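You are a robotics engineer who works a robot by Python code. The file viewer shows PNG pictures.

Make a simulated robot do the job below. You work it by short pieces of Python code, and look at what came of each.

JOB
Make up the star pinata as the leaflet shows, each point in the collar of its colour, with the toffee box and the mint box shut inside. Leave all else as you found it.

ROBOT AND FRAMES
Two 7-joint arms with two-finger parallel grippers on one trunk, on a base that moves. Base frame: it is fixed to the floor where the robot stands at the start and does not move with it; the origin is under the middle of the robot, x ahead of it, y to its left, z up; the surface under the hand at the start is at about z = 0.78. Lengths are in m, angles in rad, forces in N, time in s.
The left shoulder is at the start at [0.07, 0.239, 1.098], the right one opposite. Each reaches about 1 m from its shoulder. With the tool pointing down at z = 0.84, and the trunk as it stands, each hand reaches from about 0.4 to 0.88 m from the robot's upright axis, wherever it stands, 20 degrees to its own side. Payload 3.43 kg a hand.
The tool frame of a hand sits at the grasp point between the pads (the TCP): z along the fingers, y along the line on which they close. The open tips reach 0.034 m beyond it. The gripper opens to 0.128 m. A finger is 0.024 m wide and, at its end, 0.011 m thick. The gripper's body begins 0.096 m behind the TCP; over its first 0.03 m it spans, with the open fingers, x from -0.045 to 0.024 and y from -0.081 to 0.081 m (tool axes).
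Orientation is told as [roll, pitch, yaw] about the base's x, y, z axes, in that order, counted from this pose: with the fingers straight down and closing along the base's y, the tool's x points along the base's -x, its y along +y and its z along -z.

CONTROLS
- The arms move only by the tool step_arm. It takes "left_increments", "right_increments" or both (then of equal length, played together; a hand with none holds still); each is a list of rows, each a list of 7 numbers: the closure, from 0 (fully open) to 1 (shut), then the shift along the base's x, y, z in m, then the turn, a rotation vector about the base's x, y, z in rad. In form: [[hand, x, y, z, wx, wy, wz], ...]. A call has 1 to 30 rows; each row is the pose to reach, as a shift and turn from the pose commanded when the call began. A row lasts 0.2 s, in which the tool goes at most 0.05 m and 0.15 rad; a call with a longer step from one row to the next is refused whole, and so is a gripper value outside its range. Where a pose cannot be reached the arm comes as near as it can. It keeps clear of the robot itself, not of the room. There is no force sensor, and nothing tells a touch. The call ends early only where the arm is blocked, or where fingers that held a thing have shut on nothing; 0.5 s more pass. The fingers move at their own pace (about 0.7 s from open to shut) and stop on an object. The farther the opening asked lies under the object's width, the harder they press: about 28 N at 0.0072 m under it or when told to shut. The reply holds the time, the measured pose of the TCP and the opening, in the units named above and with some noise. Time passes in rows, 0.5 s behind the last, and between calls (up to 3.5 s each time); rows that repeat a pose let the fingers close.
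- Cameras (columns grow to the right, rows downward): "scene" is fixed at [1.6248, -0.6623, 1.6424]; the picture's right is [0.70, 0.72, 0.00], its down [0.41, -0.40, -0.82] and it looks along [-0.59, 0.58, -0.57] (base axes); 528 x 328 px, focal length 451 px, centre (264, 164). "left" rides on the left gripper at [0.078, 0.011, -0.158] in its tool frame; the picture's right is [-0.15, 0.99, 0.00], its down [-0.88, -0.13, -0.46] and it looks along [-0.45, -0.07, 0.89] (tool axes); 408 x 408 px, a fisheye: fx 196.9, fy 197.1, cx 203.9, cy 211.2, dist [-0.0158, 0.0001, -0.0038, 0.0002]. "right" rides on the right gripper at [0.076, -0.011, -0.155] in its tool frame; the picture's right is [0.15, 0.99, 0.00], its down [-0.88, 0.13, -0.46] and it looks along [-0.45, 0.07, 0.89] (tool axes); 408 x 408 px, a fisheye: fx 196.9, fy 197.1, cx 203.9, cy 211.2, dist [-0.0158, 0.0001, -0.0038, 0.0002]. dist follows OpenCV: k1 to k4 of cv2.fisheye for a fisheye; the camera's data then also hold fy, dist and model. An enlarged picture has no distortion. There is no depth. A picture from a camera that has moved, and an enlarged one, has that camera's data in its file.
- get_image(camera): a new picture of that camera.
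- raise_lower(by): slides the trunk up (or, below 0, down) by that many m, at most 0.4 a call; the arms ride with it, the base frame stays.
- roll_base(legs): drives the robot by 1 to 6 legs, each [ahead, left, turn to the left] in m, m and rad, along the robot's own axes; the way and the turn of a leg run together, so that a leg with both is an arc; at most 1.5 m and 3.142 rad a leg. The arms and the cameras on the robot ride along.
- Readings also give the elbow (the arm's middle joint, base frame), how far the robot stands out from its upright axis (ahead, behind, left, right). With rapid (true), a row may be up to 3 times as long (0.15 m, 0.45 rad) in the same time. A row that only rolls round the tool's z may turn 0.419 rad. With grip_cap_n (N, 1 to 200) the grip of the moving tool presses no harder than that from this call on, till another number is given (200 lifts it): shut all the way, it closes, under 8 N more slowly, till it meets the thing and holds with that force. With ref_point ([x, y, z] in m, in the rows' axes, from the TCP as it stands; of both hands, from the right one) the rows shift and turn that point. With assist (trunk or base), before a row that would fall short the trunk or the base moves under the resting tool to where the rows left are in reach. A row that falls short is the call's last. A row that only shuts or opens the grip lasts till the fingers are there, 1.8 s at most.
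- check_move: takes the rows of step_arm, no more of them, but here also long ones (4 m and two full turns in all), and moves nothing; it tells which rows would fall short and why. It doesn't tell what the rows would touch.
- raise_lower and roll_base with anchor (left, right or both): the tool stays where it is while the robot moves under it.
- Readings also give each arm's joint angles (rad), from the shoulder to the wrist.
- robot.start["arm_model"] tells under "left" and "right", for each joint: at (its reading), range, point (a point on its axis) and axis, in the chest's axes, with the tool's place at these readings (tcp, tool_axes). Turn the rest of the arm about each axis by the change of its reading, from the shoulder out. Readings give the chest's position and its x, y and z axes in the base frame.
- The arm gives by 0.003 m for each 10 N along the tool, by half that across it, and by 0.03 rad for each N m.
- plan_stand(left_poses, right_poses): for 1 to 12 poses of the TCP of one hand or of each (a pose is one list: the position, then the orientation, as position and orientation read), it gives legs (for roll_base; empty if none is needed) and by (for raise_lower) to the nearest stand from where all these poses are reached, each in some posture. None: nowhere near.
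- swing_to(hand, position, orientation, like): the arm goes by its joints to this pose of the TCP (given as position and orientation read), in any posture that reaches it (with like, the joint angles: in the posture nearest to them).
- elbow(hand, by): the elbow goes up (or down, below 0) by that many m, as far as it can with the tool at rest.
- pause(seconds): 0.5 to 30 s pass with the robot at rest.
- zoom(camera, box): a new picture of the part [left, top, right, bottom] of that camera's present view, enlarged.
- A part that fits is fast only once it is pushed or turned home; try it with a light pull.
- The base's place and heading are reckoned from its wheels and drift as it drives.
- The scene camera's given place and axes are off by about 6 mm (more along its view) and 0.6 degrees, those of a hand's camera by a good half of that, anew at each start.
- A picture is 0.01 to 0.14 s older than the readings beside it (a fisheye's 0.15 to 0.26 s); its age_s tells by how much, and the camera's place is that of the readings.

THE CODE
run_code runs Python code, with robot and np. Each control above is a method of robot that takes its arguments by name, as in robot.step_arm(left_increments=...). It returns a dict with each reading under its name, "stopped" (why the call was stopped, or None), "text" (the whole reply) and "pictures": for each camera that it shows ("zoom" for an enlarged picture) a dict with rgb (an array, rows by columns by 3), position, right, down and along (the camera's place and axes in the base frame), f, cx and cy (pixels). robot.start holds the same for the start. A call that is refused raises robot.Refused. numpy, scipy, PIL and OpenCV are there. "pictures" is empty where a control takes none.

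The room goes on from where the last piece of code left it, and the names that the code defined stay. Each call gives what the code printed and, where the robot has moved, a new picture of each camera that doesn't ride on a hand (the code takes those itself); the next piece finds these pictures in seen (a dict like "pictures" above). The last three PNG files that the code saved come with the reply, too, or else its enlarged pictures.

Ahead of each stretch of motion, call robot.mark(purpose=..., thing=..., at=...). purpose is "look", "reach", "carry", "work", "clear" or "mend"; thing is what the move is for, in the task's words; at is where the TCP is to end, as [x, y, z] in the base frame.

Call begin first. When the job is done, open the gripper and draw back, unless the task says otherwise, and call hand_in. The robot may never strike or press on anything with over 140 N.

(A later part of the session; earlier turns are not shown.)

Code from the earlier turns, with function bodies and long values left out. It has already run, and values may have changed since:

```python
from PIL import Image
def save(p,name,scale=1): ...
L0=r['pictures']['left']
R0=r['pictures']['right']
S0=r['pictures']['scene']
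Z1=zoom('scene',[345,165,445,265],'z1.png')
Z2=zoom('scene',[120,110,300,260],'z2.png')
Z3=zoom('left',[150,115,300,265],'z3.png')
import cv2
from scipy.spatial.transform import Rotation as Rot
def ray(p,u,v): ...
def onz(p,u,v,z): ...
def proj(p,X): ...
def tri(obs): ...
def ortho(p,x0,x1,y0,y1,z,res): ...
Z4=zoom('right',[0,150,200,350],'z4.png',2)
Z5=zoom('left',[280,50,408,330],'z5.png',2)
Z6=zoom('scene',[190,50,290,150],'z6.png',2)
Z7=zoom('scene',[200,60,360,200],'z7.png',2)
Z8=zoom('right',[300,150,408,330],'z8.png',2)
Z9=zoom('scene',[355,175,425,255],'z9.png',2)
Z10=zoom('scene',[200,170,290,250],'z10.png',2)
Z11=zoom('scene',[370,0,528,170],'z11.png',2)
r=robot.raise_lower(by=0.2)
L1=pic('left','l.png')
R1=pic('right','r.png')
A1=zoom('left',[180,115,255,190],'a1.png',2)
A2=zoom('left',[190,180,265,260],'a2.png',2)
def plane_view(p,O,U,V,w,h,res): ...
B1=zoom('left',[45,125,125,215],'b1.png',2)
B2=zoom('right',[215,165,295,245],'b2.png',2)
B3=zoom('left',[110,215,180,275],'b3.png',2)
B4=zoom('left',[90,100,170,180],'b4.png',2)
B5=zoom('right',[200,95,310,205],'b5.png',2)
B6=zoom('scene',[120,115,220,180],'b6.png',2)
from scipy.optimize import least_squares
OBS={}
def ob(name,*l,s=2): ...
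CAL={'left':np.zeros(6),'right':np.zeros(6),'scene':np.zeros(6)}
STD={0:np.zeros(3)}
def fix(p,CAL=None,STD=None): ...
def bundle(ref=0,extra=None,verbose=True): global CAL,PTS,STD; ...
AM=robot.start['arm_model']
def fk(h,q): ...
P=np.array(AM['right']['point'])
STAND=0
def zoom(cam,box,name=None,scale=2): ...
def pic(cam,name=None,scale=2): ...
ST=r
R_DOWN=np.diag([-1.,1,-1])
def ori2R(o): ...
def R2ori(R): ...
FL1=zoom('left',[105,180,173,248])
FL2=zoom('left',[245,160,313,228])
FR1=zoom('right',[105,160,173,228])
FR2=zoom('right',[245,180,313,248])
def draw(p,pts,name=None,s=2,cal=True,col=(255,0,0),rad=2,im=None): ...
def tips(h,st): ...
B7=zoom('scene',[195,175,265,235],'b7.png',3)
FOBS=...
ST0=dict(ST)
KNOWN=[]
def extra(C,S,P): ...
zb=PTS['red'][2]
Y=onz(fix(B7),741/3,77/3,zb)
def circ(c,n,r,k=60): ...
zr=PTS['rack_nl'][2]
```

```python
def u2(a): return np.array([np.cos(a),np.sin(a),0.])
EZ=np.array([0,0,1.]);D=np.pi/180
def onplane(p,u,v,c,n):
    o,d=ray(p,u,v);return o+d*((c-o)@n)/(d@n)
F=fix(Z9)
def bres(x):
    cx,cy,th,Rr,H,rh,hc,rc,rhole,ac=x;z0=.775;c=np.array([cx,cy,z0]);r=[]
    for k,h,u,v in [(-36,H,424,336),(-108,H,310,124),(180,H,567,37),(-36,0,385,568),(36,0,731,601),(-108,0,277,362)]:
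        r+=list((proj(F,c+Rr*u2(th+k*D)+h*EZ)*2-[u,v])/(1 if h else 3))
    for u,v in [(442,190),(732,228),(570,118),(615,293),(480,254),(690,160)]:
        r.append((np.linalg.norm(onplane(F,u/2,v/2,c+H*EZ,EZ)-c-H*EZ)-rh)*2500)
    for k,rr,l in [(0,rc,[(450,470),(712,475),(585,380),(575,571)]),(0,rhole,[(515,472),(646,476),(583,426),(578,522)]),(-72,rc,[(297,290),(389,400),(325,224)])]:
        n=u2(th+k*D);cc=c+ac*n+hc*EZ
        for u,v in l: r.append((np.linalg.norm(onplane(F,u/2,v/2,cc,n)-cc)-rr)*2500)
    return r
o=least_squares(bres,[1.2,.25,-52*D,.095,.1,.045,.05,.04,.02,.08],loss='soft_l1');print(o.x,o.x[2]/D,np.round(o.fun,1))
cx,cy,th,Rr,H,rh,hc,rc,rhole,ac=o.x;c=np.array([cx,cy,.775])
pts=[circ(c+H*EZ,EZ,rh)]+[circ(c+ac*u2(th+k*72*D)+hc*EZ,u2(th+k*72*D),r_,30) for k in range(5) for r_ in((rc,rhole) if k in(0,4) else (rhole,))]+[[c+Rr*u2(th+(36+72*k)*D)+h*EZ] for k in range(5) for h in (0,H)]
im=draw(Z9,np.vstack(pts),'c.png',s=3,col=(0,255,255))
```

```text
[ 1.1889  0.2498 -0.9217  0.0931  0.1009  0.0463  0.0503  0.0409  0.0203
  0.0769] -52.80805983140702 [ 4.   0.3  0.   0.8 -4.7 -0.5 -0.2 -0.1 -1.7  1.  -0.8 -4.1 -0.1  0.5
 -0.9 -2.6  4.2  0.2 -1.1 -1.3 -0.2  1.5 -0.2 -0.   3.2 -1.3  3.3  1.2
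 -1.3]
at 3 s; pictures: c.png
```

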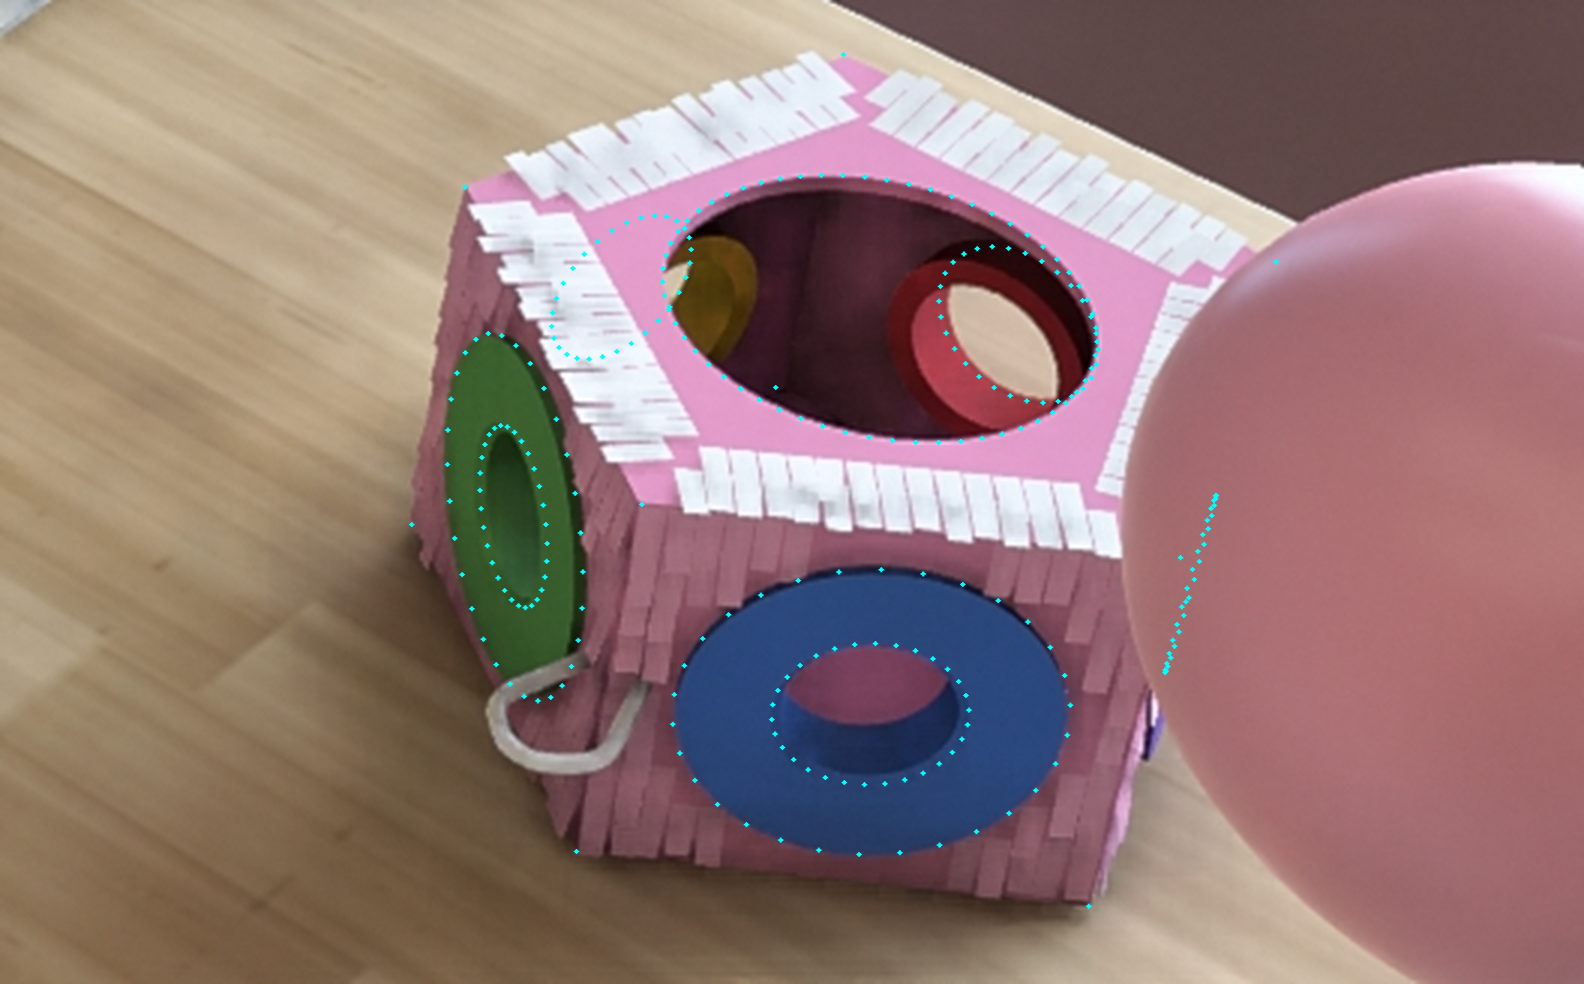

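```python
def toolR(z,x):
    z=np.array(z,float);z/=np.linalg.norm(z);x=np.array(x,float);x-=z*(x@z);x/=np.linalg.norm(x);return np.stack([x,np.cross(z,x),z],1)
def Rpick(yaw,al): # leaning forward along yaw by al from vertical; camera on the back side
    f=u2(yaw);return toolR(f*np.sin(al)-EZ*np.cos(al),-f*np.cos(al)-EZ*np.sin(al))
def rotm(a,t):
    K=np.array([[0,-a[2],a[1]],[a[2],0,-a[0]],[-a[1],a[0],0]]);return np.eye(3)+np.sin(t)*K+(1-np.cos(t))*K@K
AMn={h:dict(ax=np.array(AM[h]['axis'])/np.linalg.norm(AM[h]['axis'],axis=1)[:,None],pt=np.array(AM[h]['point']),at=np.array(AM[h]['at']),tcp=np.array(AM[h]['tcp']),R=np.array(AM[h]['tool_axes']).T,rg=np.array(AM[h]['range'])) for h in AM}
def fkj(h,q):
    m=AMn[h];R=np.eye(3);t=np.zeros(3);pts=[];axs=[]
    for i in range(7):
        a=m['ax'][i];p=m['pt'][i];pts.append(R@p+t);axs.append(R@a)
        Ri=rotm(a,q[i]-m['at'][i]);t=R@(p-Ri@p)+t;R=R@Ri
    T=R@m['tcp']+t;pts=np.array(pts);axs=np.array(axs)
    return T,R@m['R'],pts,np.vstack([np.cross(axs,T-pts).T,axs.T]),axs
def ik(h,q,P,R,st,it=30):
    Rz=rotm(EZ,st[2]);o=np.array([st[0],st[1],st[3]]);Pc=Rz.T@(P-o);Rc=Rz.T@R;q=np.array(q,float)
    for _ in range(it):
        T,Rt,pts,J,_a=fkj(h,q);e=np.r_[Pc-T,Rot.from_matrix(Rc@Rt.T).as_rotvec()]
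        if np.linalg.norm(e)<1e-4: break
        dq=J.T@np.linalg.solve(J@J.T+1e-4*np.eye(6),e);dq*=min(1,.3/np.abs(dq).max());q=np.clip(q+dq,*AMn[h]['rg'].T)
    return q,np.linalg.norm(e),pts@Rz.T+o
def interp(P0,R0,P1,R1,s): return P0+(P1-P0)*s,Rot.from_rotvec(Rot.from_matrix(R1@R0.T).as_rotvec()*s).as_matrix()@R0
EAS=np.array([np.array([.492,.195,1.042])*(1-v)+np.array([.488,.36,.775])*v+u*np.array([.43,.02,0]) for u in np.linspace(0,1,44) for v in np.linspace(0,1,16)])
def segd(a,b,Q):
    d=b-a;t=np.clip((Q-a)@d/(d@d),0,1);return np.linalg.norm(a+t[:,None]*d-Q,axis=1).min()
def sim(h,q,keys,st,pr=True):
    Rz=rotm(EZ,st[2]);o=np.array([st[0],st[1],st[3]]);T,Rt,*_=fkj(h,q);P0=Rz@T+o;R0=Rz@Rt;out=[]
    for nm,P1,R1 in keys:
        me=0;mc=9
        for s in np.linspace(0,1,9)[1:]:
            q,e,pts=ik(h,q,*interp(P0,R0,np.array(P1),R1,s),st);me=max(me,e);mc=min(mc,segd(pts[3],pts[5],EAS))
        if pr: print(f'{nm:10s} err {me:.3f} clr {mc:.3f} q',np.round(q,2),'elb',np.round(pts[3],2))
        P0,R0=np.array(P1),R1;out.append((me,mc,q))
    return out
BC=np.array([1.189,.25,.775])
def keysR(al,phi,yaws):
    K=[('over mint',[.559,.045,1.12],Rpick(-105*D,0)),('mint',[.559,.045,.818],Rpick(-105*D,0)),('up',[.6,.045,.95],Rpick(-100*D,0)),('via',[1.05,.05,.97],Rpick(-80*D,0)),('in',BC+[0,0,.05],Rpick(-60*D,0)),('out',BC+[0,0,.2],Rpick(-60*D,0)),('via',[1.05,.05,.97],Rpick(-80*D,0))]
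    for x,yw in zip((.482,.881,.582),yaws):
        R=Rpick(yw*D,al);P=np.array([x,-.09,.81])-R@[.012,0,.034];Ri=Rpick(phi,al-90*D);Pi=BC+.08*u2(phi)+.05*EZ-Ri@[.012,0,.034]
        K+=[('pre',P+[0,0,.17],R),('pick',P,R),('lift',P+[0,0,.17],R),('prein',Pi+.04*u2(phi)+[0,0,.2],Ri),('prein',Pi+.04*u2(phi),Ri),('ins',Pi,Ri),('out',Pi+[0,0,.15],Ri)]
    return K
st=[.85,.80,-50*D,1.33]
_=sim('right',ST0['right_joint angles'],keysR(45*D,-124*D,(-80,-100,-80)),st)
_=sim('left',ST0['left_joint angles'],[('a%d'%k,BC+[0,0,.11],Rpick(k*D,0)) for k in (-50,-100,-150,-200,-150,-100,-50,0,50,100)],st)
```

```text
over mint  err 0.000 clr 0.303 q [ 1.6   1.67 -1.53  1.65  1.57 -1.64  0.94] elb [0.37 0.33 1.33]
mint       err 0.000 clr 0.118 q [ 1.2   1.42 -1.98  1.38  1.68 -0.81  0.89] elb [0.44 0.26 1.28]
up         err 0.000 clr 0.127 q [ 1.43  1.55 -1.83  1.62  1.55 -1.17  0.95] elb [0.41 0.29 1.32]
via        err 0.000 clr 0.203 q [ 1.47  0.68 -1.76  1.28  1.57 -1.31  1.12] elb [0.75 0.17 1.29]
in         err 0.000 clr 0.131 q [ 1.28  0.32 -1.85  1.3   1.38 -1.15  1.23] elb [0.88 0.22 1.2 ]
out        err 0.000 clr 0.142 q [ 1.49  0.4  -1.77  1.52  1.51 -1.33  1.31] elb [0.86 0.2  1.29]
via        err 0.000 clr 0.218 q [ 1.47  0.68 -1.76  1.28  1.57 -1.31  1.12] elb [0.75 0.17 1.29]
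pre        err 0.000 clr 0.177 q [ 1.47  1.8  -1.93  1.58  1.04 -0.41  0.73] elb [0.34 0.37 1.33]
pick       err 0.000 clr 0.085 q [ 1.39  1.45 -2.5   1.29 -0.81 -0.26  2.93] elb [0.43 0.27 1.29]
lift       err 0.000 clr 0.093 q [ 1.26  1.78 -1.78  1.58  1.01 -0.36  0.81] elb [0.35 0.37 1.34]
prein      err 0.000 clr 0.202 q [ 1.3   0.7  -1.4   1.08  2.18 -1.44  1.56] elb [0.73 0.18 1.25]
prein      err 0.000 clr 0.085 q [ 1.07  0.46 -1.41  0.56  2.17 -1.41  1.16] elb [0.81 0.22 1.15]
ins        err 0.000 clr 0.080 q [ 1.06  0.49 -1.42  0.75  2.15 -1.31  1.28] elb [0.8  0.22 1.14]
out        err 0.000 clr 0.092 q [ 1.23  0.67 -1.42  1.12  2.16 -1.33  1.58] elb [0.74 0.18 1.22]
pre        err 0.000 clr 0.186 q [ 1.53  0.99 -1.93  1.67  0.68 -1.3   1.85] elb [0.61 0.18 1.31]
pick       err 0.000 clr 0.097 q [ 1.25  0.84 -1.98  1.38  0.52 -1.08  2.04] elb [0.67 0.18 1.22]
lift       err 0.000 clr 0.106 q [ 1.53  0.99 -1.93  1.67  0.68 -1.29  1.85] elb [0.61 0.18 1.31]
prein      err 0.000 clr 0.215 q [ 1.34  0.7  -1.48  1.07  2.24 -1.41  1.54] elb [0.73 0.17 1.26]
prein      err 0.000 clr 0.088 q [ 1.09  0.46 -1.48  0.56  2.23 -1.39  1.15] elb [0.81 0.22 1.15]
ins        err 0.000 clr 0.085 q [ 1.08  0.49 -1.49  0.75  2.22 -1.28  1.26] elb [0.8  0.22 1.15]
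out        err 0.000 clr 0.098 q [ 1.27  0.67 -1.5   1.12  2.21 -1.3   1.55] elb [0.74 0.18 1.23]
pre        err 0.000 clr 0.173 q [ 1.37  1.68 -1.82  1.73  0.73 -0.57  1.13] elb [0.37 0.33 1.33]
pick       err 0.000 clr 0.071 q [ 1.1   1.42 -2.03  1.45 -0.08 -0.38  2.11] elb [0.44 0.27 1.28]
lift       err 0.000 clr 0.080 q [ 1.45  1.69 -1.89  1.73  0.74 -0.58  1.11] elb [0.37 0.34 1.32]
prein      err 0.000 clr 0.204 q [ 1.38  0.7  -1.57  1.07  2.3  -1.38  1.52] elb [0.73 0.17 1.27]
prein      err 0.000 clr 0.092 q [ 1.11  0.46 -1.56  0.56  2.3  -1.37  1.13] elb [0.81 0.22 1.16]
ins        err 0.000 clr 0.090 q [ 1.11  0.5  -1.57  0.75  2.29 -1.26  1.24] elb [0.8  0.21 1.16]
out        err 0.000 clr 0.104 q [ 1.31  0.67 -1.58  1.12  2.28 -1.27  1.53] elb [0.75 0.18 1.24]
a-50       err 0.000 clr 0.281 q [ 1.11 -0.05 -1.36  1.05  1.06 -1.54  1.06] elb [1.28 0.57 1.15]
a-100      err 0.000 clr 0.281 q [ 1.16 -0.04 -1.46  1.05  1.15 -1.48  0.22] elb [1.29 0.57 1.16]
a-150      err 0.000 clr 0.281 q [ 1.2  -0.04 -1.54  1.05  1.23 -1.43 -0.63] elb [1.29 0.57 1.18]
a-200      err 0.000 clr 0.281 q [ 1.24 -0.04 -1.61  1.05  1.29 -1.39 -1.49] elb [1.3  0.56 1.19]
a-150      err 0.000 clr 0.281 q [ 1.2  -0.04 -1.54  1.05  1.23 -1.43 -0.63] elb [1.29 0.57 1.18]
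a-100      err 0.000 clr 0.281 q [ 1.16 -0.04 -1.46  1.05  1.16 -1.48  0.22] elb [1.29 0.57 1.17]
a-50       err 0.000 clr 0.281 q [ 1.11 -0.05 -1.36  1.05  1.07 -1.53  1.06] elb [1.28 0.57 1.15]
a0         err 0.000 clr 0.281 q [ 1.06 -0.07 -1.25  1.05  0.96 -1.59  1.9 ] elb [1.27 0.58 1.13]
a50        err 0.000 clr 0.281 q [ 0.99 -0.09 -1.12  1.05  0.83 -1.66  2.72] elb [1.26 0.58 1.11]
a100       err 0.051 clr 0.279 q [ 0.7  -0.4  -0.23  1.06 -0.18 -1.85  3.  ] elb [1.12 0.58 1.05]
at 3 s; pictures: none, as the robot has not moved
```

```python
def swivel(pts):
    S,E,W=pts[1],pts[3],pts[5];n=(W-S)/np.linalg.norm(W-S);up=EZ-n*n[2];up/=np.linalg.norm(up);side=np.cross(n,up);e=E-S;return np.arctan2(e@up,abs(e@side))
def iks(h,q,P,R,st,sw):
    for _ in range(12):
        q,e,pts=ik(h,q,P,R,st)
        if e>.01: break
        d=sw-swivel(pts)
        if abs(d)<.02: break
        J=fkj(h,q)[3];n=np.linalg.svd(J)[2][-1];g=(swivel(fkj(h,q+1e-3*n)[2])-swivel(fkj(h,q)[2]))/1e-3
        q=np.clip(q+n*np.clip(d/g,-.3,.3),*AMn[h]['rg'].T)
    return q,e,pts
def sim(h,q,keys,st,sw,pr=True,n=5):
    Rz=rotm(EZ,st[2]);o=np.array([st[0],st[1],st[3]]);T,Rt,*_=fkj(h,q);P0=Rz@T+o;R0=Rz@Rt;out=[]
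    for nm,P1,R1 in keys:
        me=0;mc=9
        for s in np.linspace(0,1,n+1)[1:]:
            q,e,pts=iks(h,q,*interp(P0,R0,np.array(P1),R1,s),st,sw) if sw is not None else ik(h,q,*interp(P0,R0,np.array(P1),R1,s),st);me=max(me,e);mc=min(mc,segd(pts[3],pts[5],EAS))
        if pr: print(f'{nm:10s} err {me:.3f} clr {mc:.3f} q',np.round(q,2),'elb',np.round(pts[3],2))
        P0,R0=np.array(P1),R1;out.append((me,mc,q))
    return out
print(swivel(fkj('right',ST0['right_joint angles'])[2])/D,swivel(fkj('left',ST0['left_joint angles'])[2])/D)
import time;t0=time.time()
for x in (.9,.97):
  for hd in (-35,-50):
    for z in (1.3,1.38):
      for sw in (25,50):
        st=[x,.79,hd*D,z]
        o=sim('right',ST0['right_joint angles'],keysR(45*D,-124*D,(-70,-100,-70)),st,sw*D,False,3)
        l=sim('left',ST0['left_joint angles'],[('a',BC+[0,0,.11],Rpick(-90*D,0))],st,None,False)
        Q=np.array([a[2] for a in o])
        print(x,hd,z,sw,'err %.3f'%max(a[0] for a in o),'clr',np.round([o[i][1] for i in (1,8,15,22,12)],3),'minJ4 %.2f J6max %.2f J5 %.2f J3 %.2f'%(Q[:,3].min(),Q[:,5].max(),np.abs(Q[:,4]).max(),Q[:,2].min()),'left %.3f'%l[0][0],np.round(l[0][2][[1,3]],2))
print(time.time()-t0)
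```

```text
-3.5001547895143745 -22.94408985468423
0.9 -35 1.3 25 err 0.448 clr [0.097 0.073 0.102 0.043 0.148] minJ4 1.12 J6max 0.04 J5 2.86 J3 -2.57 left 0.032 [-0.4   0.83]
0.9 -35 1.3 50 err 0.563 clr [0.125 0.087 0.127 0.063 0.258] minJ4 1.13 J6max 1.38 J5 2.86 J3 -2.57 left 0.032 [-0.4   0.83]
0.9 -35 1.38 25 err 0.236 clr [0.178 0.059 0.102 0.026 0.147] minJ4 0.88 J6max -0.19 J5 2.57 J3 -2.57 left 0.108 [-0.4   0.62]
0.9 -35 1.38 50 err 1.326 clr [0.141 0.072 0.162 0.026 0.324] minJ4 0.88 J6max 2.01 J5 2.86 J3 -2.57 left 0.108 [-0.4   0.62]
0.9 -50 1.3 25 err 0.278 clr [0.097 0.112 0.098 0.07  0.128] minJ4 0.93 J6max -0.11 J5 2.66 J3 -2.57 left 0.000 [-0.06  1.19]
0.9 -50 1.3 50 err 0.915 clr [0.116 0.092 0.153 0.072 0.261] minJ4 1.18 J6max 1.19 J5 2.86 J3 -2.57 left 0.000 [-0.06  1.19]
0.9 -50 1.38 25 err 1.263 clr [0.105 0.138 0.098 0.079 0.21 ] minJ4 0.60 J6max 0.98 J5 2.86 J3 -2.57 left 0.000 [-0.1   1.04]
0.9 -50 1.38 50 err 0.804 clr [0.129 0.088 0.218 0.073 0.33 ] minJ4 0.95 J6max 1.15 J5 2.86 J3 -2.57 left 0.000 [-0.1   1.04]
0.97 -35 1.3 25 err 0.385 clr [0.092 0.047 0.092 0.033 0.145] minJ4 0.84 J6max -0.29 J5 2.86 J3 -2.57 left 0.110 [-0.4  0.9]
0.97 -35 1.3 50 err 0.480 clr [0.119 0.054 0.127 0.049 0.265] minJ4 0.84 J6max 1.43 J5 2.86 J3 -2.57 left 0.110 [-0.4  0.9]
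0.97 -35 1.38 25 err 0.007 clr [0.085 0.037 0.094 0.034 0.146] minJ4 0.42 J6max -0.29 J5 2.62 J3 -2.57 left 0.162 [-0.4   0.72]
0.97 -35 1.38 50 err 2.229 clr [0.142 0.037 0.17  0.068 0.339] minJ4 0.42 J6max 2.01 J5 2.86 J3 -2.57 left 0.162 [-0.4   0.72]
0.97 -50 1.3 25 err 0.130 clr [0.11  0.055 0.092 0.078 0.132] minJ4 0.95 J6max -0.09 J5 2.63 J3 -2.57 left 0.000 [-0.16  1.21]
0.97 -50 1.3 50 err 0.491 clr [0.119 0.104 0.148 0.095 0.304] minJ4 1.00 J6max -0.06 J5 2.86 J3 -2.57 left 0.000 [-0.16  1.21]
0.97 -50 1.38 25 err 1.332 clr [0.101 0.031 0.093 0.143 0.132] minJ4 0.63 J6max 0.96 J5 2.58 J3 -2.57 left 0.000 [-0.18  1.06]
0.97 -50 1.38 50 err 0.737 clr [0.123 0.064 0.2   0.068 0.321] minJ4 0.63 J6max 1.20 J5 2.86 J3 -1.88 left 0.000 [-0.18  1.06]
12.282697439193726
at 3 s; pictures: none, as the robot has not moved
```

```python
FLIP=np.diag([-1.,-1,1])
def keysR(al,phi,flip,xs=(.482,.881,.582,.781,.682),yaws=(-90,)*5,mint=True):
    Fm=FLIP if flip else np.eye(3);cn=np.array([-.012 if flip else .012,0,.034]);K=[]
    if mint:
        K=[('roll',[.9,.25,1.15],Rpick((-170 if flip else -80)*D,0)),('over mint',[.559,.045,1.12],Rpick(-105*D,0)@Fm),('mint',[.559,.045,.818],Rpick(-105*D,0)@Fm),('up',[.6,.045,.92],Rpick(-100*D,0)@Fm),('via',[1.05,.05,.95],Rpick(-100*D,0)@Fm),('in',BC+[0,0,.05],Rpick(-100*D,0)@Fm),('out',BC+[0,0,.2],Rpick(-100*D,0)@Fm),('via',[1.05,.05,1.0],Rpick(-100*D,0)@Fm)]
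    for x,yw in zip(xs,yaws):
        R=Rpick(yw*D,al)@Fm;P=np.array([x,-.09,.81])-R@cn;Ri=Rpick(phi,al-90*D)@Fm;Pi=BC+.08*u2(phi)+.05*EZ-Ri@cn
        K+=[('pre',P+[0,0,.17],R),('pick',P,R),('lift',P+[0,0,.2],R),('prein',Pi+.04*u2(phi)+[0,0,.2],Ri),('prein',Pi+.04*u2(phi),Ri),('ins',Pi,Ri),('out',Pi+[0,0,.15],Ri)]
    return K
for flip in (0,1):
 for al in (33,42):
  for x,hd in ((.88,-50),(.95,-50),(.92,-60)):
    for z in (1.3,1.37):
        st=[x,.79,hd*D,z];K=keysR(al*D,-124*D,flip)
        q=sim('right',ST0['right_joint angles'],K[:1],st,25*D,False)[-1][2]
        o=sim('right',q,K[1:],st,None,False,5);Q=np.array([a[2] for a in o])
        print(flip,al,x,hd,z,'err %.3f'%max(a[0] for a in o),'clr',np.round([o[i][1] for i in (1,8,15,22,29,36,12,40)],3),'J4 %.2f J6 %.2f J5 %.2f %.2f J3 %.2f J7 %.2f %.2f'%(Q[:,3].min(),Q[:,5].max(),Q[:,4].min(),Q[:,4].max(),Q[:,2].min(),Q[:,6].min(),Q[:,6].max()))
```

```text
0 33 0.88 -50 1.3 err 0.068 clr [0.118 0.018 0.15  0.116 0.141 0.129 0.088 0.088] J4 0.51 J6 -0.43 J5 0.72 2.86 J3 -2.57 J7 0.14 2.05
0 33 0.88 -50 1.37 err 0.029 clr [0.134 0.12  0.152 0.128 0.146 0.137 0.053 0.053] J4 0.32 J6 -0.09 J5 0.53 2.86 J3 -2.57 J7 0.55 2.04
0 33 0.95 -50 1.3 err 0.064 clr [0.112 0.018 0.147 0.109 0.136 0.122 0.111 0.111] J4 0.75 J6 -0.33 J5 0.72 2.86 J3 -2.57 J7 0.04 2.16
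0 33 0.95 -50 1.37 err 0.319 clr [0.021 0.028 0.151 0.124 0.143 0.134 0.079 0.079] J4 0.26 J6 -0.15 J5 0.53 2.86 J3 -2.57 J7 -0.15 2.16
0 33 0.92 -60 1.3 err 3.191 clr [0.118 0.106 0.192 0.172 0.208 0.127 0.03  0.029] J4 0.03 J6 2.01 J5 -2.32 2.86 J3 -2.57 J7 -3.00 1.94
0 33 0.92 -60 1.37 err 3.282 clr [0.127 0.11  0.191 0.112 0.209 0.13  0.069 0.069] J4 0.03 J6 2.01 J5 -2.43 2.86 J3 -2.57 J7 -3.00 1.93
0 42 0.88 -50 1.3 err 0.068 clr [0.118 0.024 0.117 0.083 0.108 0.097 0.13  0.124] J4 0.81 J6 -0.48 J5 0.24 2.86 J3 -2.57 J7 0.25 2.18
0 42 0.88 -50 1.37 err 0.020 clr [0.134 0.087 0.116 0.094 0.112 0.103 0.103 0.112] J4 0.42 J6 -0.29 J5 -0.48 2.78 J3 -2.57 J7 0.71 2.81
0 42 0.95 -50 1.3 err 0.064 clr [0.112 0.011 0.114 0.007 0.103 0.09  0.142 0.133] J4 0.97 J6 -0.54 J5 0.25 2.86 J3 -2.57 J7 0.15 2.16
0 42 0.95 -50 1.37 err 0.319 clr [0.021 0.005 0.117 0.091 0.107 0.1   0.137 0.133] J4 0.71 J6 -0.33 J5 -0.31 2.86 J3 -2.57 J7 -0.11 2.64
0 42 0.92 -60 1.3 err 0.000 clr [0.118 0.07  0.111 0.077 0.101 0.089 0.1   0.101] J4 0.59 J6 -0.20 J5 0.34 2.75 J3 -2.57 J7 0.62 2.13
0 42 0.92 -60 1.37 err 3.187 clr [0.127 0.072 0.207 0.075 0.413 0.45  0.07  0.448] J4 0.03 J6 1.82 J5 -2.86 2.77 J3 -2.57 J7 -3.00 3.00
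1 33 0.88 -50 1.3 err 2.053 clr [0.003 0.018 0.15  0.116 0.141 0.129 0.095 0.091] J4 0.51 J6 1.47 J5 -2.42 1.20 J3 -2.57 J7 0.14 3.00
1 33 0.88 -50 1.37 err 1.887 clr [0.008 0.12  0.152 0.128 0.146 0.137 0.052 0.051] J4 0.32 J6 1.51 J5 -2.61 0.85 J3 -2.57 J7 0.55 3.00
1 33 0.95 -50 1.3 err 2.185 clr [0.004 0.018 0.147 0.109 0.136 0.122 0.122 0.114] J4 0.75 J6 1.40 J5 -2.42 1.00 J3 -2.57 J7 0.04 3.00
1 33 0.95 -50 1.37 err 1.977 clr [0.002 0.028 0.151 0.124 0.143 0.134 0.081 0.08 ] J4 0.26 J6 1.60 J5 -2.61 0.79 J3 -2.57 J7 -0.15 3.00
1 33 0.92 -60 1.3 err 2.399 clr [0.152 0.013 0.078 0.093 0.077 0.085 0.049 0.049] J4 0.16 J6 -0.69 J5 -1.57 1.82 J3 -2.57 J7 1.78 3.00
1 33 0.92 -60 1.37 err 3.345 clr [0.196 0.109 0.842 0.845 0.844 0.843 0.069 0.841] J4 0.03 J6 2.01 J5 0.44 2.86 J3 -2.57 J7 -3.00 3.00
1 42 0.88 -50 1.3 err 2.053 clr [0.003 0.024 0.117 0.082 0.107 0.096 0.13  0.124] J4 0.81 J6 1.29 J5 -2.86 1.20 J3 -2.57 J7 0.25 3.00
1 42 0.88 -50 1.37 err 1.887 clr [0.008 0.072 0.202 0.145 0.175 0.166 0.333 0.364] J4 1.11 J6 1.15 J5 -2.86 0.85 J3 -2.57 J7 -0.42 3.00
1 42 0.95 -50 1.3 err 2.185 clr [0.004 0.011 0.114 0.007 0.103 0.089 0.143 0.132] J4 0.98 J6 1.31 J5 -2.86 1.00 J3 -2.57 J7 0.14 3.00
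1 42 0.95 -50 1.37 err 1.977 clr [0.002 0.005 0.117 0.073 0.166 0.145 0.138 0.347] J4 0.71 J6 1.25 J5 -2.86 0.79 J3 -2.57 J7 -0.11 3.00
1 42 0.92 -60 1.3 err 2.399 clr [0.152 0.003 0.063 0.063 0.042 0.05  0.105 0.105] J4 0.60 J6 -0.62 J5 -1.57 1.82 J3 -2.57 J7 1.61 3.00
1 42 0.92 -60 1.37 err 3.141 clr [0.196 0.071 0.843 0.845 0.844 0.844 0.07  0.843] J4 0.03 J6 2.01 J5 0.13 2.86 J3 -2.57 J7 -3.00 3.00
at 3 s; pictures: none, as the robot has not moved
```

```python
t0=time.time()
for al in (42,48):
  for x,hd in ((.80,-50),(.86,-50),(.84,-58),(.90,-55)):
    for z in (1.3,1.37):
      for flip,sw in ((0,15),(1,15),(1,35)):
        st=[x,.79,hd*D,z];K=keysR(al*D,-124*D,flip,yaws=(-98,-98,-98,-98,-98));K[0]=('roll',[.9,.25,1.15],Rpick((20 if flip else -80)*D,0))
        q=sim('right',ST0['right_joint angles'],K[:2],st,sw*D,False)[-1][2]
        o=sim('right',q,K[1:],st,None,False,5);Q=np.array([a[2] for a in o])
        print(flip,sw,al,x,hd,z,'err %.3f'%max(a[0] for a in o),'clr',np.round([o[i][1] for i in (1,8,15,22,29,36,12,40)],3),'J4 %.2f J6 %.2f J5 %.2f %.2f J3 %.2f J7 %.2f %.2f'%(Q[:,3].min(),Q[:,5].max(),Q[:,4].min(),Q[:,4].max(),Q[:,2].min(),Q[:,6].min(),Q[:,6].max()))
print(time.time()-t0)
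```

```text
0 15 42 0.8 -50 1.3 err 0.644 clr [0.085 0.073 0.184 0.134 0.151 0.108 0.358 0.358] J4 1.09 J6 0.64 J5 0.42 2.86 J3 -0.90 J7 0.41 2.77
1 15 42 0.8 -50 1.3 err 0.644 clr [0.085 0.073 0.184 0.134 0.151 0.108 0.358 0.358] J4 1.09 J6 0.64 J5 0.42 2.86 J3 -0.90 J7 -2.73 -0.37
1 35 42 0.8 -50 1.3 err 0.644 clr [0.085 0.073 0.184 0.134 0.151 0.108 0.358 0.358] J4 1.09 J6 0.64 J5 0.42 2.86 J3 -0.90 J7 -2.73 -0.37
0 15 42 0.8 -50 1.37 err 2.523 clr [0.089 0.07  0.854 0.853 0.853 0.852 0.054 0.853] J4 0.03 J6 -0.61 J5 0.34 1.71 J3 -0.93 J7 -3.00 1.69
1 15 42 0.8 -50 1.37 err 3.511 clr [0.089 0.07  0.465 0.46  0.462 0.461 0.059 0.472] J4 0.03 J6 -0.61 J5 0.34 2.86 J3 -0.93 J7 -3.00 -1.46
1 35 42 0.8 -50 1.37 err 0.758 clr [0.072 0.062 0.25  0.184 0.201 0.174 0.417 0.417] J4 1.03 J6 0.73 J5 0.37 2.86 J3 -0.85 J7 -2.92 -0.22
0 15 42 0.86 -50 1.3 err 0.605 clr [0.104 0.073 0.028 0.055 0.095 0.123 0.001 0.339] J4 0.74 J6 0.63 J5 0.32 2.86 J3 -1.22 J7 0.41 1.86
1 15 42 0.86 -50 1.3 err 0.605 clr [0.104 0.073 0.028 0.055 0.095 0.123 0.001 0.339] J4 0.74 J6 0.63 J5 0.32 2.86 J3 -1.22 J7 -2.74 -1.28
1 35 42 0.86 -50 1.3 err 0.605 clr [0.092 0.073 0.025 0.053 0.095 0.123 0.003 0.339] J4 0.74 J6 0.63 J5 0.31 2.86 J3 -1.17 J7 -2.74 -1.31
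0 15 42 0.86 -50 1.37 err 2.703 clr [0.113 0.077 0.845 0.846 0.847 0.847 0.093 0.849] J4 0.03 J6 -0.42 J5 0.21 1.73 J3 -1.31 J7 -3.00 1.96
1 15 42 0.86 -50 1.37 err 3.122 clr [0.113 0.077 0.845 0.843 0.844 0.842 0.094 0.801] J4 0.03 J6 -0.42 J5 0.22 1.84 J3 -1.56 J7 -3.00 -1.18
1 35 42 0.86 -50 1.37 err 0.725 clr [0.095 0.07  0.219 0.171 0.174 0.181 0.4   0.4  ] J4 1.20 J6 0.74 J5 0.32 2.86 J3 -0.88 J7 -3.00 -0.31
0 15 42 0.84 -58 1.3 err 3.323 clr [0.124 0.08  0.162 0.258 0.22  0.21  0.041 0.058] J4 0.03 J6 2.01 J5 -2.31 2.72 J3 -2.57 J7 -3.00 1.98
1 15 42 0.84 -58 1.3 err 3.392 clr [0.124 0.08  0.723 0.79  0.791 0.789 0.041 0.789] J4 0.03 J6 -0.50 J5 0.37 2.86 J3 -2.57 J7 -3.00 -1.16
1 35 42 0.84 -58 1.3 err 3.392 clr [0.124 0.08  0.723 0.79  0.791 0.789 0.041 0.789] J4 0.03 J6 -0.50 J5 0.37 2.86 J3 -2.57 J7 -3.00 -1.16
0 15 42 0.84 -58 1.37 err 3.282 clr [0.132 0.085 0.16  0.05  0.211 0.082 0.085 0.07 ] J4 0.03 J6 2.01 J5 -2.86 2.72 J3 -2.57 J7 -3.00 2.25
1 15 42 0.84 -58 1.37 err 3.272 clr [0.132 0.085 0.006 0.265 0.183 0.178 0.085 0.391] J4 0.03 J6 2.01 J5 -2.86 2.72 J3 -2.57 J7 -3.00 0.88
1 35 42 0.84 -58 1.37 err 3.272 clr [0.132 0.085 0.006 0.265 0.183 0.178 0.085 0.391] J4 0.03 J6 2.01 J5 -2.86 2.72 J3 -2.57 J7 -3.00 0.88
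0 15 42 0.9 -55 1.3 err 0.001 clr [0.074 0.06  0.022 0.038 0.021 0.026 0.004 0.002] J4 0.71 J6 -0.46 J5 0.32 1.80 J3 -1.00 J7 0.80 1.83
1 15 42 0.9 -55 1.3 err 0.001 clr [0.074 0.06  0.022 0.038 0.021 0.026 0.004 0.002] J4 0.71 J6 -0.46 J5 0.32 1.80 J3 -1.00 J7 -2.34 -1.32
1 35 42 0.9 -55 1.3 err 0.603 clr [0.148 0.053 0.171 0.136 0.091 0.12  0.34  0.34 ] J4 1.18 J6 0.60 J5 0.59 2.86 J3 -0.67 J7 -2.97 -0.51
0 15 42 0.9 -55 1.37 err 0.720 clr [0.081 0.053 0.228 0.175 0.17  0.181 0.401 0.401] J4 1.19 J6 0.72 J5 0.52 2.86 J3 -0.93 J7 0.09 2.80
1 15 42 0.9 -55 1.37 err 0.720 clr [0.081 0.053 0.228 0.175 0.17  0.181 0.401 0.401] J4 1.19 J6 0.71 J5 0.52 2.86 J3 -0.93 J7 -3.00 -0.35
1 35 42 0.9 -55 1.37 err 0.720 clr [0.198 0.139 0.228 0.168 0.191 0.181 0.371 0.401] J4 1.10 J6 1.17 J5 -2.63 2.86 J3 -0.59 J7 -2.87 2.80
0 15 48 0.8 -50 1.3 err 0.574 clr [0.085 0.054 0.169 0.112 0.131 0.117 0.347 0.347] J4 1.12 J6 0.82 J5 0.17 2.86 J3 -0.90 J7 0.21 2.93
1 15 48 0.8 -50 1.3 err 0.574 clr [0.085 0.054 0.169 0.112 0.131 0.117 0.347 0.347] J4 1.12 J6 0.82 J5 0.17 2.86 J3 -0.90 J7 -2.93 -0.22
1 35 48 0.8 -50 1.3 err 0.574 clr [0.085 0.054 0.169 0.112 0.131 0.117 0.347 0.347] J4 1.12 J6 0.82 J5 0.17 2.86 J3 -0.90 J7 -2.93 -0.22
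0 15 48 0.8 -50 1.37 err 2.597 clr [0.089 0.049 0.854 0.854 0.853 0.852 0.081 0.852] J4 0.03 J6 -0.64 J5 0.07 2.04 J3 -0.93 J7 -3.00 1.92
1 15 48 0.8 -50 1.37 err 3.479 clr [0.089 0.049 0.464 0.852 0.853 0.853 0.081 0.853] J4 0.03 J6 -0.64 J5 0.07 2.04 J3 -1.23 J7 -3.00 -1.23
1 35 48 0.8 -50 1.37 err 0.690 clr [0.072 0.044 0.236 0.168 0.188 0.156 0.404 0.404] J4 1.03 J6 0.89 J5 0.10 2.86 J3 -0.85 J7 -3.00 -0.05
0 15 48 0.86 -50 1.3 err 0.532 clr [0.104 0.052 0.015 0.036 0.124 0.103 0.004 0.326] J4 0.88 J6 0.83 J5 0.05 2.86 J3 -1.32 J7 0.24 2.95
1 15 48 0.86 -50 1.3 err 0.532 clr [0.104 0.052 0.015 0.036 0.124 0.103 0.004 0.326] J4 0.88 J6 0.83 J5 0.05 2.86 J3 -1.32 J7 -2.91 -0.19
1 35 48 0.86 -50 1.3 err 0.532 clr [0.092 0.052 0.015 0.036 0.124 0.103 0.004 0.326] J4 0.88 J6 0.83 J5 0.05 2.86 J3 -1.27 J7 -2.91 -0.19
0 15 48 0.86 -50 1.37 err 0.000 clr [0.113 0.056 0.051 0.051 0.043 0.044 0.048 0.043] J4 0.60 J6 -0.51 J5 -0.10 1.71 J3 -1.37 J7 0.87 2.28
1 15 48 0.86 -50 1.37 err 0.000 clr [0.113 0.056 0.051 0.05  0.043 0.044 0.047 0.043] J4 0.60 J6 -0.51 J5 -0.10 1.71 J3 -1.37 J7 -2.27 -0.86
1 35 48 0.86 -50 1.37 err 0.655 clr [0.095 0.049 0.206 0.152 0.171 0.164 0.386 0.386] J4 1.22 J6 0.92 J5 -0.02 2.86 J3 -0.88 J7 -3.00 -0.04
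0 15 48 0.84 -58 1.3 err 0.000 clr [0.124 0.058 0.094 0.069 0.09  0.081 0.096 0.096] J4 0.48 J6 -0.59 J5 0.09 2.59 J3 -2.57 J7 0.93 2.35
1 15 48 0.84 -58 1.3 err 0.000 clr [0.124 0.058 0.094 0.069 0.09  0.081 0.096 0.096] J4 0.48 J6 -0.59 J5 0.09 2.59 J3 -2.57 J7 -2.21 -0.79
1 35 48 0.84 -58 1.3 err 0.000 clr [0.124 0.058 0.094 0.069 0.09  0.081 0.096 0.096] J4 0.48 J6 -0.59 J5 0.09 2.59 J3 -2.57 J7 -2.21 -0.79
0 15 48 0.84 -58 1.37 err 3.039 clr [0.132 0.064 0.092 0.074 0.17  0.084 0.074 0.076] J4 0.03 J6 1.42 J5 -2.86 2.60 J3 -2.57 J7 -3.00 2.51
1 15 48 0.84 -58 1.37 err 3.184 clr [0.132 0.064 0.092 0.463 0.462 0.461 0.075 0.471] J4 0.03 J6 -0.56 J5 -0.06 2.86 J3 -2.57 J7 -3.00 -0.63
1 35 48 0.84 -58 1.37 err 3.184 clr [0.132 0.064 0.092 0.463 0.462 0.461 0.075 0.471] J4 0.03 J6 -0.56 J5 -0.06 2.86 J3 -2.57 J7 -3.00 -0.63
0 15 48 0.9 -55 1.3 err 0.001 clr [0.074 0.04  0.009 0.02  0.007 0.01  0.002 0.003] J4 0.87 J6 -0.48 J5 0.16 1.80 J3 -1.11 J7 0.80 1.89
1 15 48 0.9 -55 1.3 err 0.001 clr [0.074 0.04  0.009 0.02  0.007 0.01  0.002 0.003] J4 0.87 J6 -0.48 J5 0.16 1.80 J3 -1.11 J7 -2.34 -1.25
1 35 48 0.9 -55 1.3 err 0.547 clr [0.148 0.036 0.147 0.116 0.124 0.104 0.326 0.326] J4 1.22 J6 0.79 J5 0.22 2.86 J3 -0.72 J7 -3.00 -0.18
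0 15 48 0.9 -55 1.37 err 0.797 clr [0.081 0.033 0.214 0.157 0.179 0.15  0.386 0.308] J4 1.22 J6 1.04 J5 0.04 2.86 J3 -0.93 J7 -0.03 3.00
1 15 48 0.9 -55 1.37 err 0.649 clr [0.081 0.033 0.214 0.157 0.179 0.15  0.386 0.36 ] J4 1.15 J6 1.08 J5 0.03 2.86 J3 -0.93 J7 -3.00 0.97
1 35 48 0.9 -55 1.37 err 0.797 clr [0.198 0.112 0.214 0.143 0.179 0.15  0.36  0.308] J4 1.15 J6 1.08 J5 -2.86 2.59 J3 -0.53 J7 -2.80 3.00
46.68333721160889
at 3 s; pictures: none, as the robot has not moved
```

```python
def swivel(pts):
    S,E,W=pts[1],pts[3],pts[5];n=(W-S)/np.linalg.norm(W-S);up=EZ-n*n[2];up/=np.linalg.norm(up);side=np.cross(n,up);e=E-S;return np.arctan2(e@up,e@side)
def post(P,R,st,sw,h='right'):
    Rz=rotm(EZ,st[2]);o=np.array([st[0],st[1],st[3]]);Pc=Rz.T@(P-o);Rc=Rz.T@R;W=Pc-.236*Rc[:,2]
    def f(x):
        pts=fkj(h,np.r_[x,0,0,0])[2];return np.r_[pts[5]-W,.3*((swivel(pts)-sw+np.pi)%(2*np.pi)-np.pi)]
    s=least_squares(f,[1.5+.3*np.sin(sw),1.0,-1.6-sw,1.3]);q=np.r_[s.x,0,0,0]
    T,R0,pts,J,ax=fkj(h,q);z=Rc[:,2];z0=R0[:,2];b=np.arccos(np.clip(z@z0,-1,1))
    d0=-np.cross(ax[5],z0);q[5]=-b;q[4]=np.arctan2(np.cross(d0,z)@ax[4],d0@z)
    T,R0,pts,J,ax=fkj(h,q);q[6]=np.arctan2(np.cross(R0[:,0],Rc[:,0])@ax[6],R0[:,0]@Rc[:,0])
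    pts=pts@Rz.T+o
    return q,np.linalg.norm(s.fun),segd(pts[3],pts[5],EAS),pts
def table(name,P,R,st,sws=(-15,0,15,30,45,60,75)):
    s=f'{name:9s}'
    for sw in sws:
        q,e,c,_=post(np.array(P),R,st,sw*D);s+='|%s%4.2f %4.2f %4.2f %3d'%('!' if e>.002 else ' ',-q[2],(q[4]+1.57)%6.283-1.57,-q[5],c*1000)
    print(s,'J2 %.2f J4 %.2f'%(q[1],q[3]))
for st in ([.88,.79,-50*D,1.30],[.88,.79,-50*D,1.38]):
  for al in (30,42):
    print(st,al)
    K=keysR(al*D,-124*D,0,yaws=(-95,)*5)
    for i in (2,8,9,15,16,22,23,36,37,11,12,13): table(*K[i],st)
```

```text
.33 2.50 0.41 140 J2 1.13 J4 1.44
pre      | 2.37 1.05 1.21 171| 2.14 1.18 1.04 198| 1.58 1.31 0.85 218| 1.01 1.44 0.66 231| 3.91 1.59 0.46 238| 3.86 1.84 0.27 239| 3.87 2.68 0.11 239 J2 1.02 J4 1.49
pick     | -0.34 0.89 0.96  46| 2.95 1.01 0.82  67| 3.12 1.11 0.67  87| 3.48 1.20 0.51 105| -0.42 1.28 0.34 119| 3.15 1.29 0.18 130| 3.32 0.09 0.03 139 J2 1.22 J4 1.28
pre      | 0.94 0.80 1.52 145| 1.44 0.94 1.36 208| 1.97 1.07 1.18 244| 2.41 1.18 0.99 252| 2.73 1.28 0.80 252| 2.98 1.38 0.59 252| 3.19 1.48 0.39 252 J2 0.53 J4 1.62
pick     | 0.86 0.60 1.26  50| 1.26 0.73 1.15  95| 1.71 0.84 1.01 130| 2.13 0.93 0.87 151| 2.49 1.01 0.71 161| 2.78 1.05 0.55 165| 3.02 1.05 0.39 166 J2 0.57 J4 1.42
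pre      | 2.72 0.95 1.30 158| 2.54 1.06 1.12 194| 1.07 1.17 0.94 222| 0.46 1.25 0.74 237| 3.56 1.33 0.54 242| 3.61 1.40 0.33 242| 3.69 1.40 0.12 242 J2 0.91 J4 1.63
pick     | -0.11 0.76 1.05  34| 3.25 0.85 0.91  62| 3.63 0.92 0.77  90| 1.60 0.97 0.61 113| 2.68 0.97 0.45 130| 3.04 0.85 0.30 142| 3.25 0.40 0.19 149 J2 1.08 J4 1.43
pre      | 0.11 0.88 1.39 152| 0.61 0.99 1.22 197| 2.44 1.09 1.03 229| 3.00 1.17 0.83 243| 3.22 1.23 0.63 246| 3.37 1.26 0.43 246| 3.50 1.18 0.22 246 J2 0.79 J4 1.70
pick     | 0.21 0.67 1.14  36| 0.56 0.76 1.01  70| 1.16 0.83 0.87 102| 2.01 0.88 0.72 127| 2.60 0.88 0.57 143| 2.94 0.81 0.42 153| 3.17 0.56 0.29 158 J2 0.91 J4 1.50
prein    | 1.14 2.28 1.58 135| 1.47 2.50 1.49 176| 1.82 2.74 1.41 212| 2.15 2.98 1.37 236| 2.46 3.23 1.37 250| 2.73 3.47 1.40 257| 2.98 3.71 1.46 259 J2 0.43 J4 1.04
prein    | 1.14 2.15 1.69  43| 1.41 2.40 1.66  49| 1.69 2.66 1.63  54| 1.96 2.92 1.62  59| 2.23 3.17 1.61  62| 2.50 3.43 1.62  65| 2.77 3.69 1.64  66 J2 0.34 J4 0.30
ins      | 1.13 2.17 1.54  30| 1.42 2.42 1.47  50| 1.72 2.68 1.42  69| 2.01 2.94 1.39  84| 2.29 3.20 1.38  95| 2.56 3.46 1.40 101| 2.83 3.72 1.44 103 J2 0.34 J4 0.64
[0.88, 0.79, -0.8726646259971648, 1.3] 42
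mint     | -0.25 1.10 1.47  34| 3.05 1.27 1.30  60| 3.28 1.43 1.11  85| 4.17 1.60 0.92 106| 2.85 1.80 0.73 122| 3.16 2.08 0.55 133| 3.33 2.50 0.41 140 J2 1.13 J4 1.44
pre      | 2.30 0.84 1.04 144| 2.16 0.90 0.88 164| 1.84 0.93 0.71 177| 1.36 0.91 0.54 184| 4.15 0.78 0.38 185| 3.99 0.39 0.26 185| 3.95 -0.29 0.25 185 J2 1.04 J4 1.65
pick     | -0.43 0.66 0.78  23| 2.84 0.67 0.66  34| 2.96 0.64 0.54  48| 3.09 0.52 0.44  61| 1.87 0.30 0.36  74| 3.19 -0.04 0.34  84| 3.33 -0.36 0.38  92 J2 1.27 J4 1.42
pre      | 0.87 0.54 1.51 121| 1.38 0.66 1.39 181| 1.95 0.75 1.24 197| 2.41 0.82 1.08 197| 2.73 0.86 0.92 197| 2.97 0.87 0.75 197| 3.17 0.82 0.58 197 J2 0.51 J4 1.77
pick     | 0.83 0.31 1.25  20| 1.23 0.40 1.18  63| 1.69 0.49 1.09  94| 2.12 0.56 0.99 110| 2.48 0.60 0.88 118| 2.77 0.62 0.77 121| 3.00 0.59 0.65 121 J2 0.55 J4 1.54
pre      | 2.59 0.71 1.17 135| 2.44 0.76 1.02 163| 1.73 0.78 0.87 181| 0.81 0.76 0.71 188| 3.71 0.66 0.56 188| 3.68 0.45 0.44 188| 3.72 0.09 0.38 188 J2 0.93 J4 1.78
pick     | -0.19 0.48 0.91   2| 3.12 0.49 0.81  23| 3.38 0.47 0.72  47| 4.13 0.41 0.63  69| 2.56 0.29 0.56  85| 3.02 0.13 0.52  96| 3.23 -0.06 0.51 103 J2 1.11 J4 1.55
pre      | -0.08 0.62 1.31 130| 3.27 0.68 1.17 166| 2.45 0.72 1.02 187| 3.11 0.72 0.87 191| 3.27 0.68 0.72 191| 3.39 0.56 0.59 191| 3.51 0.34 0.49 191 J2 0.80 J4 1.85
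pick     | 0.13 0.37 1.05   2| 0.42 0.40 0.97  32| 0.95 0.42 0.88  61| 1.84 0.41 0.80  84| 2.54 0.36 0.72  98| 2.90 0.27 0.65 107| 3.14 0.15 0.61 112 J2 0.93 J4 1.62
prein    | 1.16 2.10 1.54 155| 1.51 2.32 1.41 203| 1.87 2.55 1.30 243| 2.20 2.80 1.23 265| 2.51 3.07 1.19 275| 2.77 3.34 1.20 280| 3.02 3.60 1.26 283 J2 0.40 J4 1.19
prein    | 1.12 1.99 1.47  54| 1.43 2.23 1.37  82| 1.74 2.49 1.29 106| 2.04 2.75 1.23 125| 2.33 3.03 1.20 138| 2.61 3.31 1.21 145| 2.87 3.59 1.24 147 J2 0.37 J4 0.81
ins      | 1.14 1.98 1.39  46| 1.45 2.22 1.28  78| 1.76 2.48 1.18 106| 2.07 2.76 1.11 125| 2.36 3.05 1.08 137| 2.64 3.35 1.09 143| 2.89 3.63 1.14 146 J2 0.34 J4 0.95
[0.88, 0.79, -0.8726646259971648, 1.38] 30
mint     | -0.09 1.04 1.34  54| 0.14 1.21 1.19  75| 3.61 1.38 1.02  95| 1.04 1.57 0.85 113| 1.94 1.79 0.68 126| 2.59 2.07 0.52 135| 2.95 2.51 0.39 141 J2 1.15 J4 1.27
pre      | 2.60 0.96 1.10 187| 2.59 1.08 0.94 209| 2.37 1.20 0.77 226| 1.38 1.31 0.59 236| 0.67 1.41 0.41 239| 3.68 1.54 0.22 239| 3.70 2.09 0.03 239 J2 1.13 J4 1.42
pick     | -0.16 0.87 0.81  58| 3.20 0.99 0.69  77| 3.49 1.10 0.56  94| 3.96 1.20 0.42 110| 1.60 1.27 0.28 122| 2.36 1.27 0.13 132| 2.81 -0.61 0.03 140 J2 1.23 J4 1.10
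pre      | 0.88 0.70 1.41 182| 1.34 0.83 1.27 229| 1.84 0.95 1.11 250| 2.28 1.05 0.94 252| 2.63 1.13 0.76 252| 2.89 1.20 0.57 252| 3.12 1.23 0.38 252 J2 0.55 J4 1.55
pick     | 0.87 0.53 1.11  79| 1.24 0.65 1.02 111| 1.63 0.76 0.91 136| 2.02 0.86 0.79 153| 2.36 0.94 0.65 161| 2.66 0.99 0.51 166| 2.92 0.99 0.37 167 J2 0.56 J4 1.25
pre      | -0.27 0.85 1.19 180| 2.97 0.95 1.03 209| 3.01 1.04 0.86 230| 0.13 1.10 0.68 241| 3.33 1.14 0.50 242| 3.43 1.09 0.32 242| 3.53 0.73 0.15 242 J2 1.00 J4 1.56
pick     | 0.03 0.70 0.90  56| 0.30 0.79 0.78  79| 0.68 0.86 0.66 101| 1.29 0.89 0.53 120| 2.05 0.88 0.39 134| 2.59 0.73 0.27 144| 2.93 0.26 0.18 150 J2 1.09 J4 1.26
pre      | 0.14 0.77 1.28 178| 0.51 0.87 1.13 214| 1.53 0.96 0.96 237| 2.60 1.02 0.79 245| 2.99 1.04 0.61 246| 3.20 1.01 0.43 246| 3.37 0.79 0.26 246 J2 0.86 J4 1.63
pick     | 0.30 0.60 0.99  60| 0.63 0.68 0.88  87| 1.10 0.75 0.76 113| 1.70 0.79 0.64 132| 2.25 0.78 0.51 146| 2.65 0.70 0.39 154| 2.95 0.47 0.29 159 J2 0.92 J4 1.33
prein    | 1.12 2.22 1.59 173| 1.44 2.46 1.50 202| 1.76 2.70 1.43 227| 2.08 2.95 1.39 244| 2.38 3.20 1.38 255| 2.66 3.45 1.40 260| 2.92 3.70 1.46 262 J2 0.42 J4 0.89
prein    |!-0.74 0.26 1.81  71|!-0.89 0.10 1.82  71|!-0.90 0.09 1.82  71|!-0.91 0.08 1.82  71|!5.22 -0.07 1.82  71|!5.20 -0.09 1.82  71|!5.18 -0.11 1.82  71 J2 0.20 J4 0.17
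ins      |!-0.83 0.17 1.77  59|!-0.91 0.09 1.77  59|!-0.71 0.30 1.77  59|!-0.84 0.16 1.77  59|!5.11 -0.18 1.77  59|!5.21 -0.08 1.77  59|!4.38 -0.93 1.74  59 J2 0.16 J4 0.17
[0.88, 0.79, -0.8726646259971648, 1.38] 42
mint     | -0.09 1.04 1.34  54| 0.14 1.21 1.19  75| 3.61 1.38 1.02  95| 1.04 1.57 0.85 113| 1.94 1.79 0.68 126| 2.59 2.07 0.52 135| 2.95 2.51 0.39 141 J2 1.15 J4 1.27
pre      | 2.51 0.75 0.93 155| 2.51 0.78 0.79 171| 2.39 0.78 0.64 181| 1.90 0.71 0.50 185| 1.05 0.52 0.38 185| 3.84 0.15 0.31 185| 3.76 -0.31 0.33 185 J2 1.16 J4 1.57
pick     | -0.26 0.62 0.62  20| 3.08 0.61 0.52  36| 3.32 0.54 0.43  51| 3.69 0.38 0.36  64| 4.38 0.11 0.32  76| 2.18 -0.20 0.32  85| 2.74 -0.43 0.38  93 J2 1.27 J4 1.22
pre      | 0.84 0.42 1.40 156| 1.29 0.53 1.30 192| 1.81 0.62 1.18 197| 2.27 0.68 1.05 197| 2.62 0.72 0.91 197| 2.88 0.73 0.77 197| 3.10 0.68 0.63 197 J2 0.54 J4 1.68
pick     | 0.86 0.21 1.10  43| 1.22 0.31 1.05  74| 1.62 0.39 0.99  96| 2.01 0.47 0.91 110| 2.36 0.52 0.83 117| 2.65 0.55 0.74 120| 2.91 0.55 0.64 121 J2 0.54 J4 1.35
pre      | 2.77 0.59 1.06 151| 2.82 0.63 0.94 172| 2.75 0.63 0.81 185| 0.88 0.58 0.68 188| 3.47 0.47 0.58 188| 3.48 0.27 0.50 188| 3.54 0.01 0.46 188 J2 1.03 J4 1.70
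pick     | -0.05 0.39 0.75  17| 0.19 0.39 0.68  36| 0.51 0.35 0.62  56| 1.06 0.27 0.56  74| 1.86 0.16 0.52  88| 2.50 0.02 0.50  97| 2.87 -0.12 0.51 104 J2 1.12 J4 1.37
pre      | 0.01 0.49 1.19 150| 0.28 0.54 1.08 177| 1.06 0.57 0.97 190| 2.56 0.56 0.85 191| 3.00 0.51 0.73 191| 3.20 0.40 0.63 191| 3.36 0.23 0.56 191 J2 0.88 J4 1.76
pick     | 0.24 0.27 0.89  22| 0.54 0.29 0.84  46| 0.98 0.30 0.78  69| 1.57 0.29 0.73  87| 2.17 0.25 0.68 100| 2.60 0.19 0.64 108| 2.91 0.10 0.61 112 J2 0.93 J4 1.43
prein    | 1.13 2.04 1.50 192| 1.47 2.27 1.37 230| 1.81 2.51 1.27 258| 2.14 2.77 1.20 273| 2.44 3.05 1.16 280| 2.72 3.33 1.17 285| 2.97 3.60 1.22 287 J2 0.40 J4 1.09
prein    | 1.15 1.98 1.52  87| 1.42 2.24 1.49  90| 1.69 2.51 1.46  93| 1.96 2.77 1.44  96| 2.23 3.03 1.43  98| 2.50 3.30 1.43 100| 2.76 3.56 1.44 100 J2 0.29 J4 0.26
ins      | 1.15 1.98 1.40  74| 1.44 2.24 1.32  89| 1.73 2.50 1.26 103| 2.01 2.78 1.22 113| 2.29 3.06 1.20 121| 2.56 3.34 1.20 126| 2.82 3.61 1.23 129 J2 0.29 J4 0.62
at 3 s; pictures: none, as the robot has not moved
```

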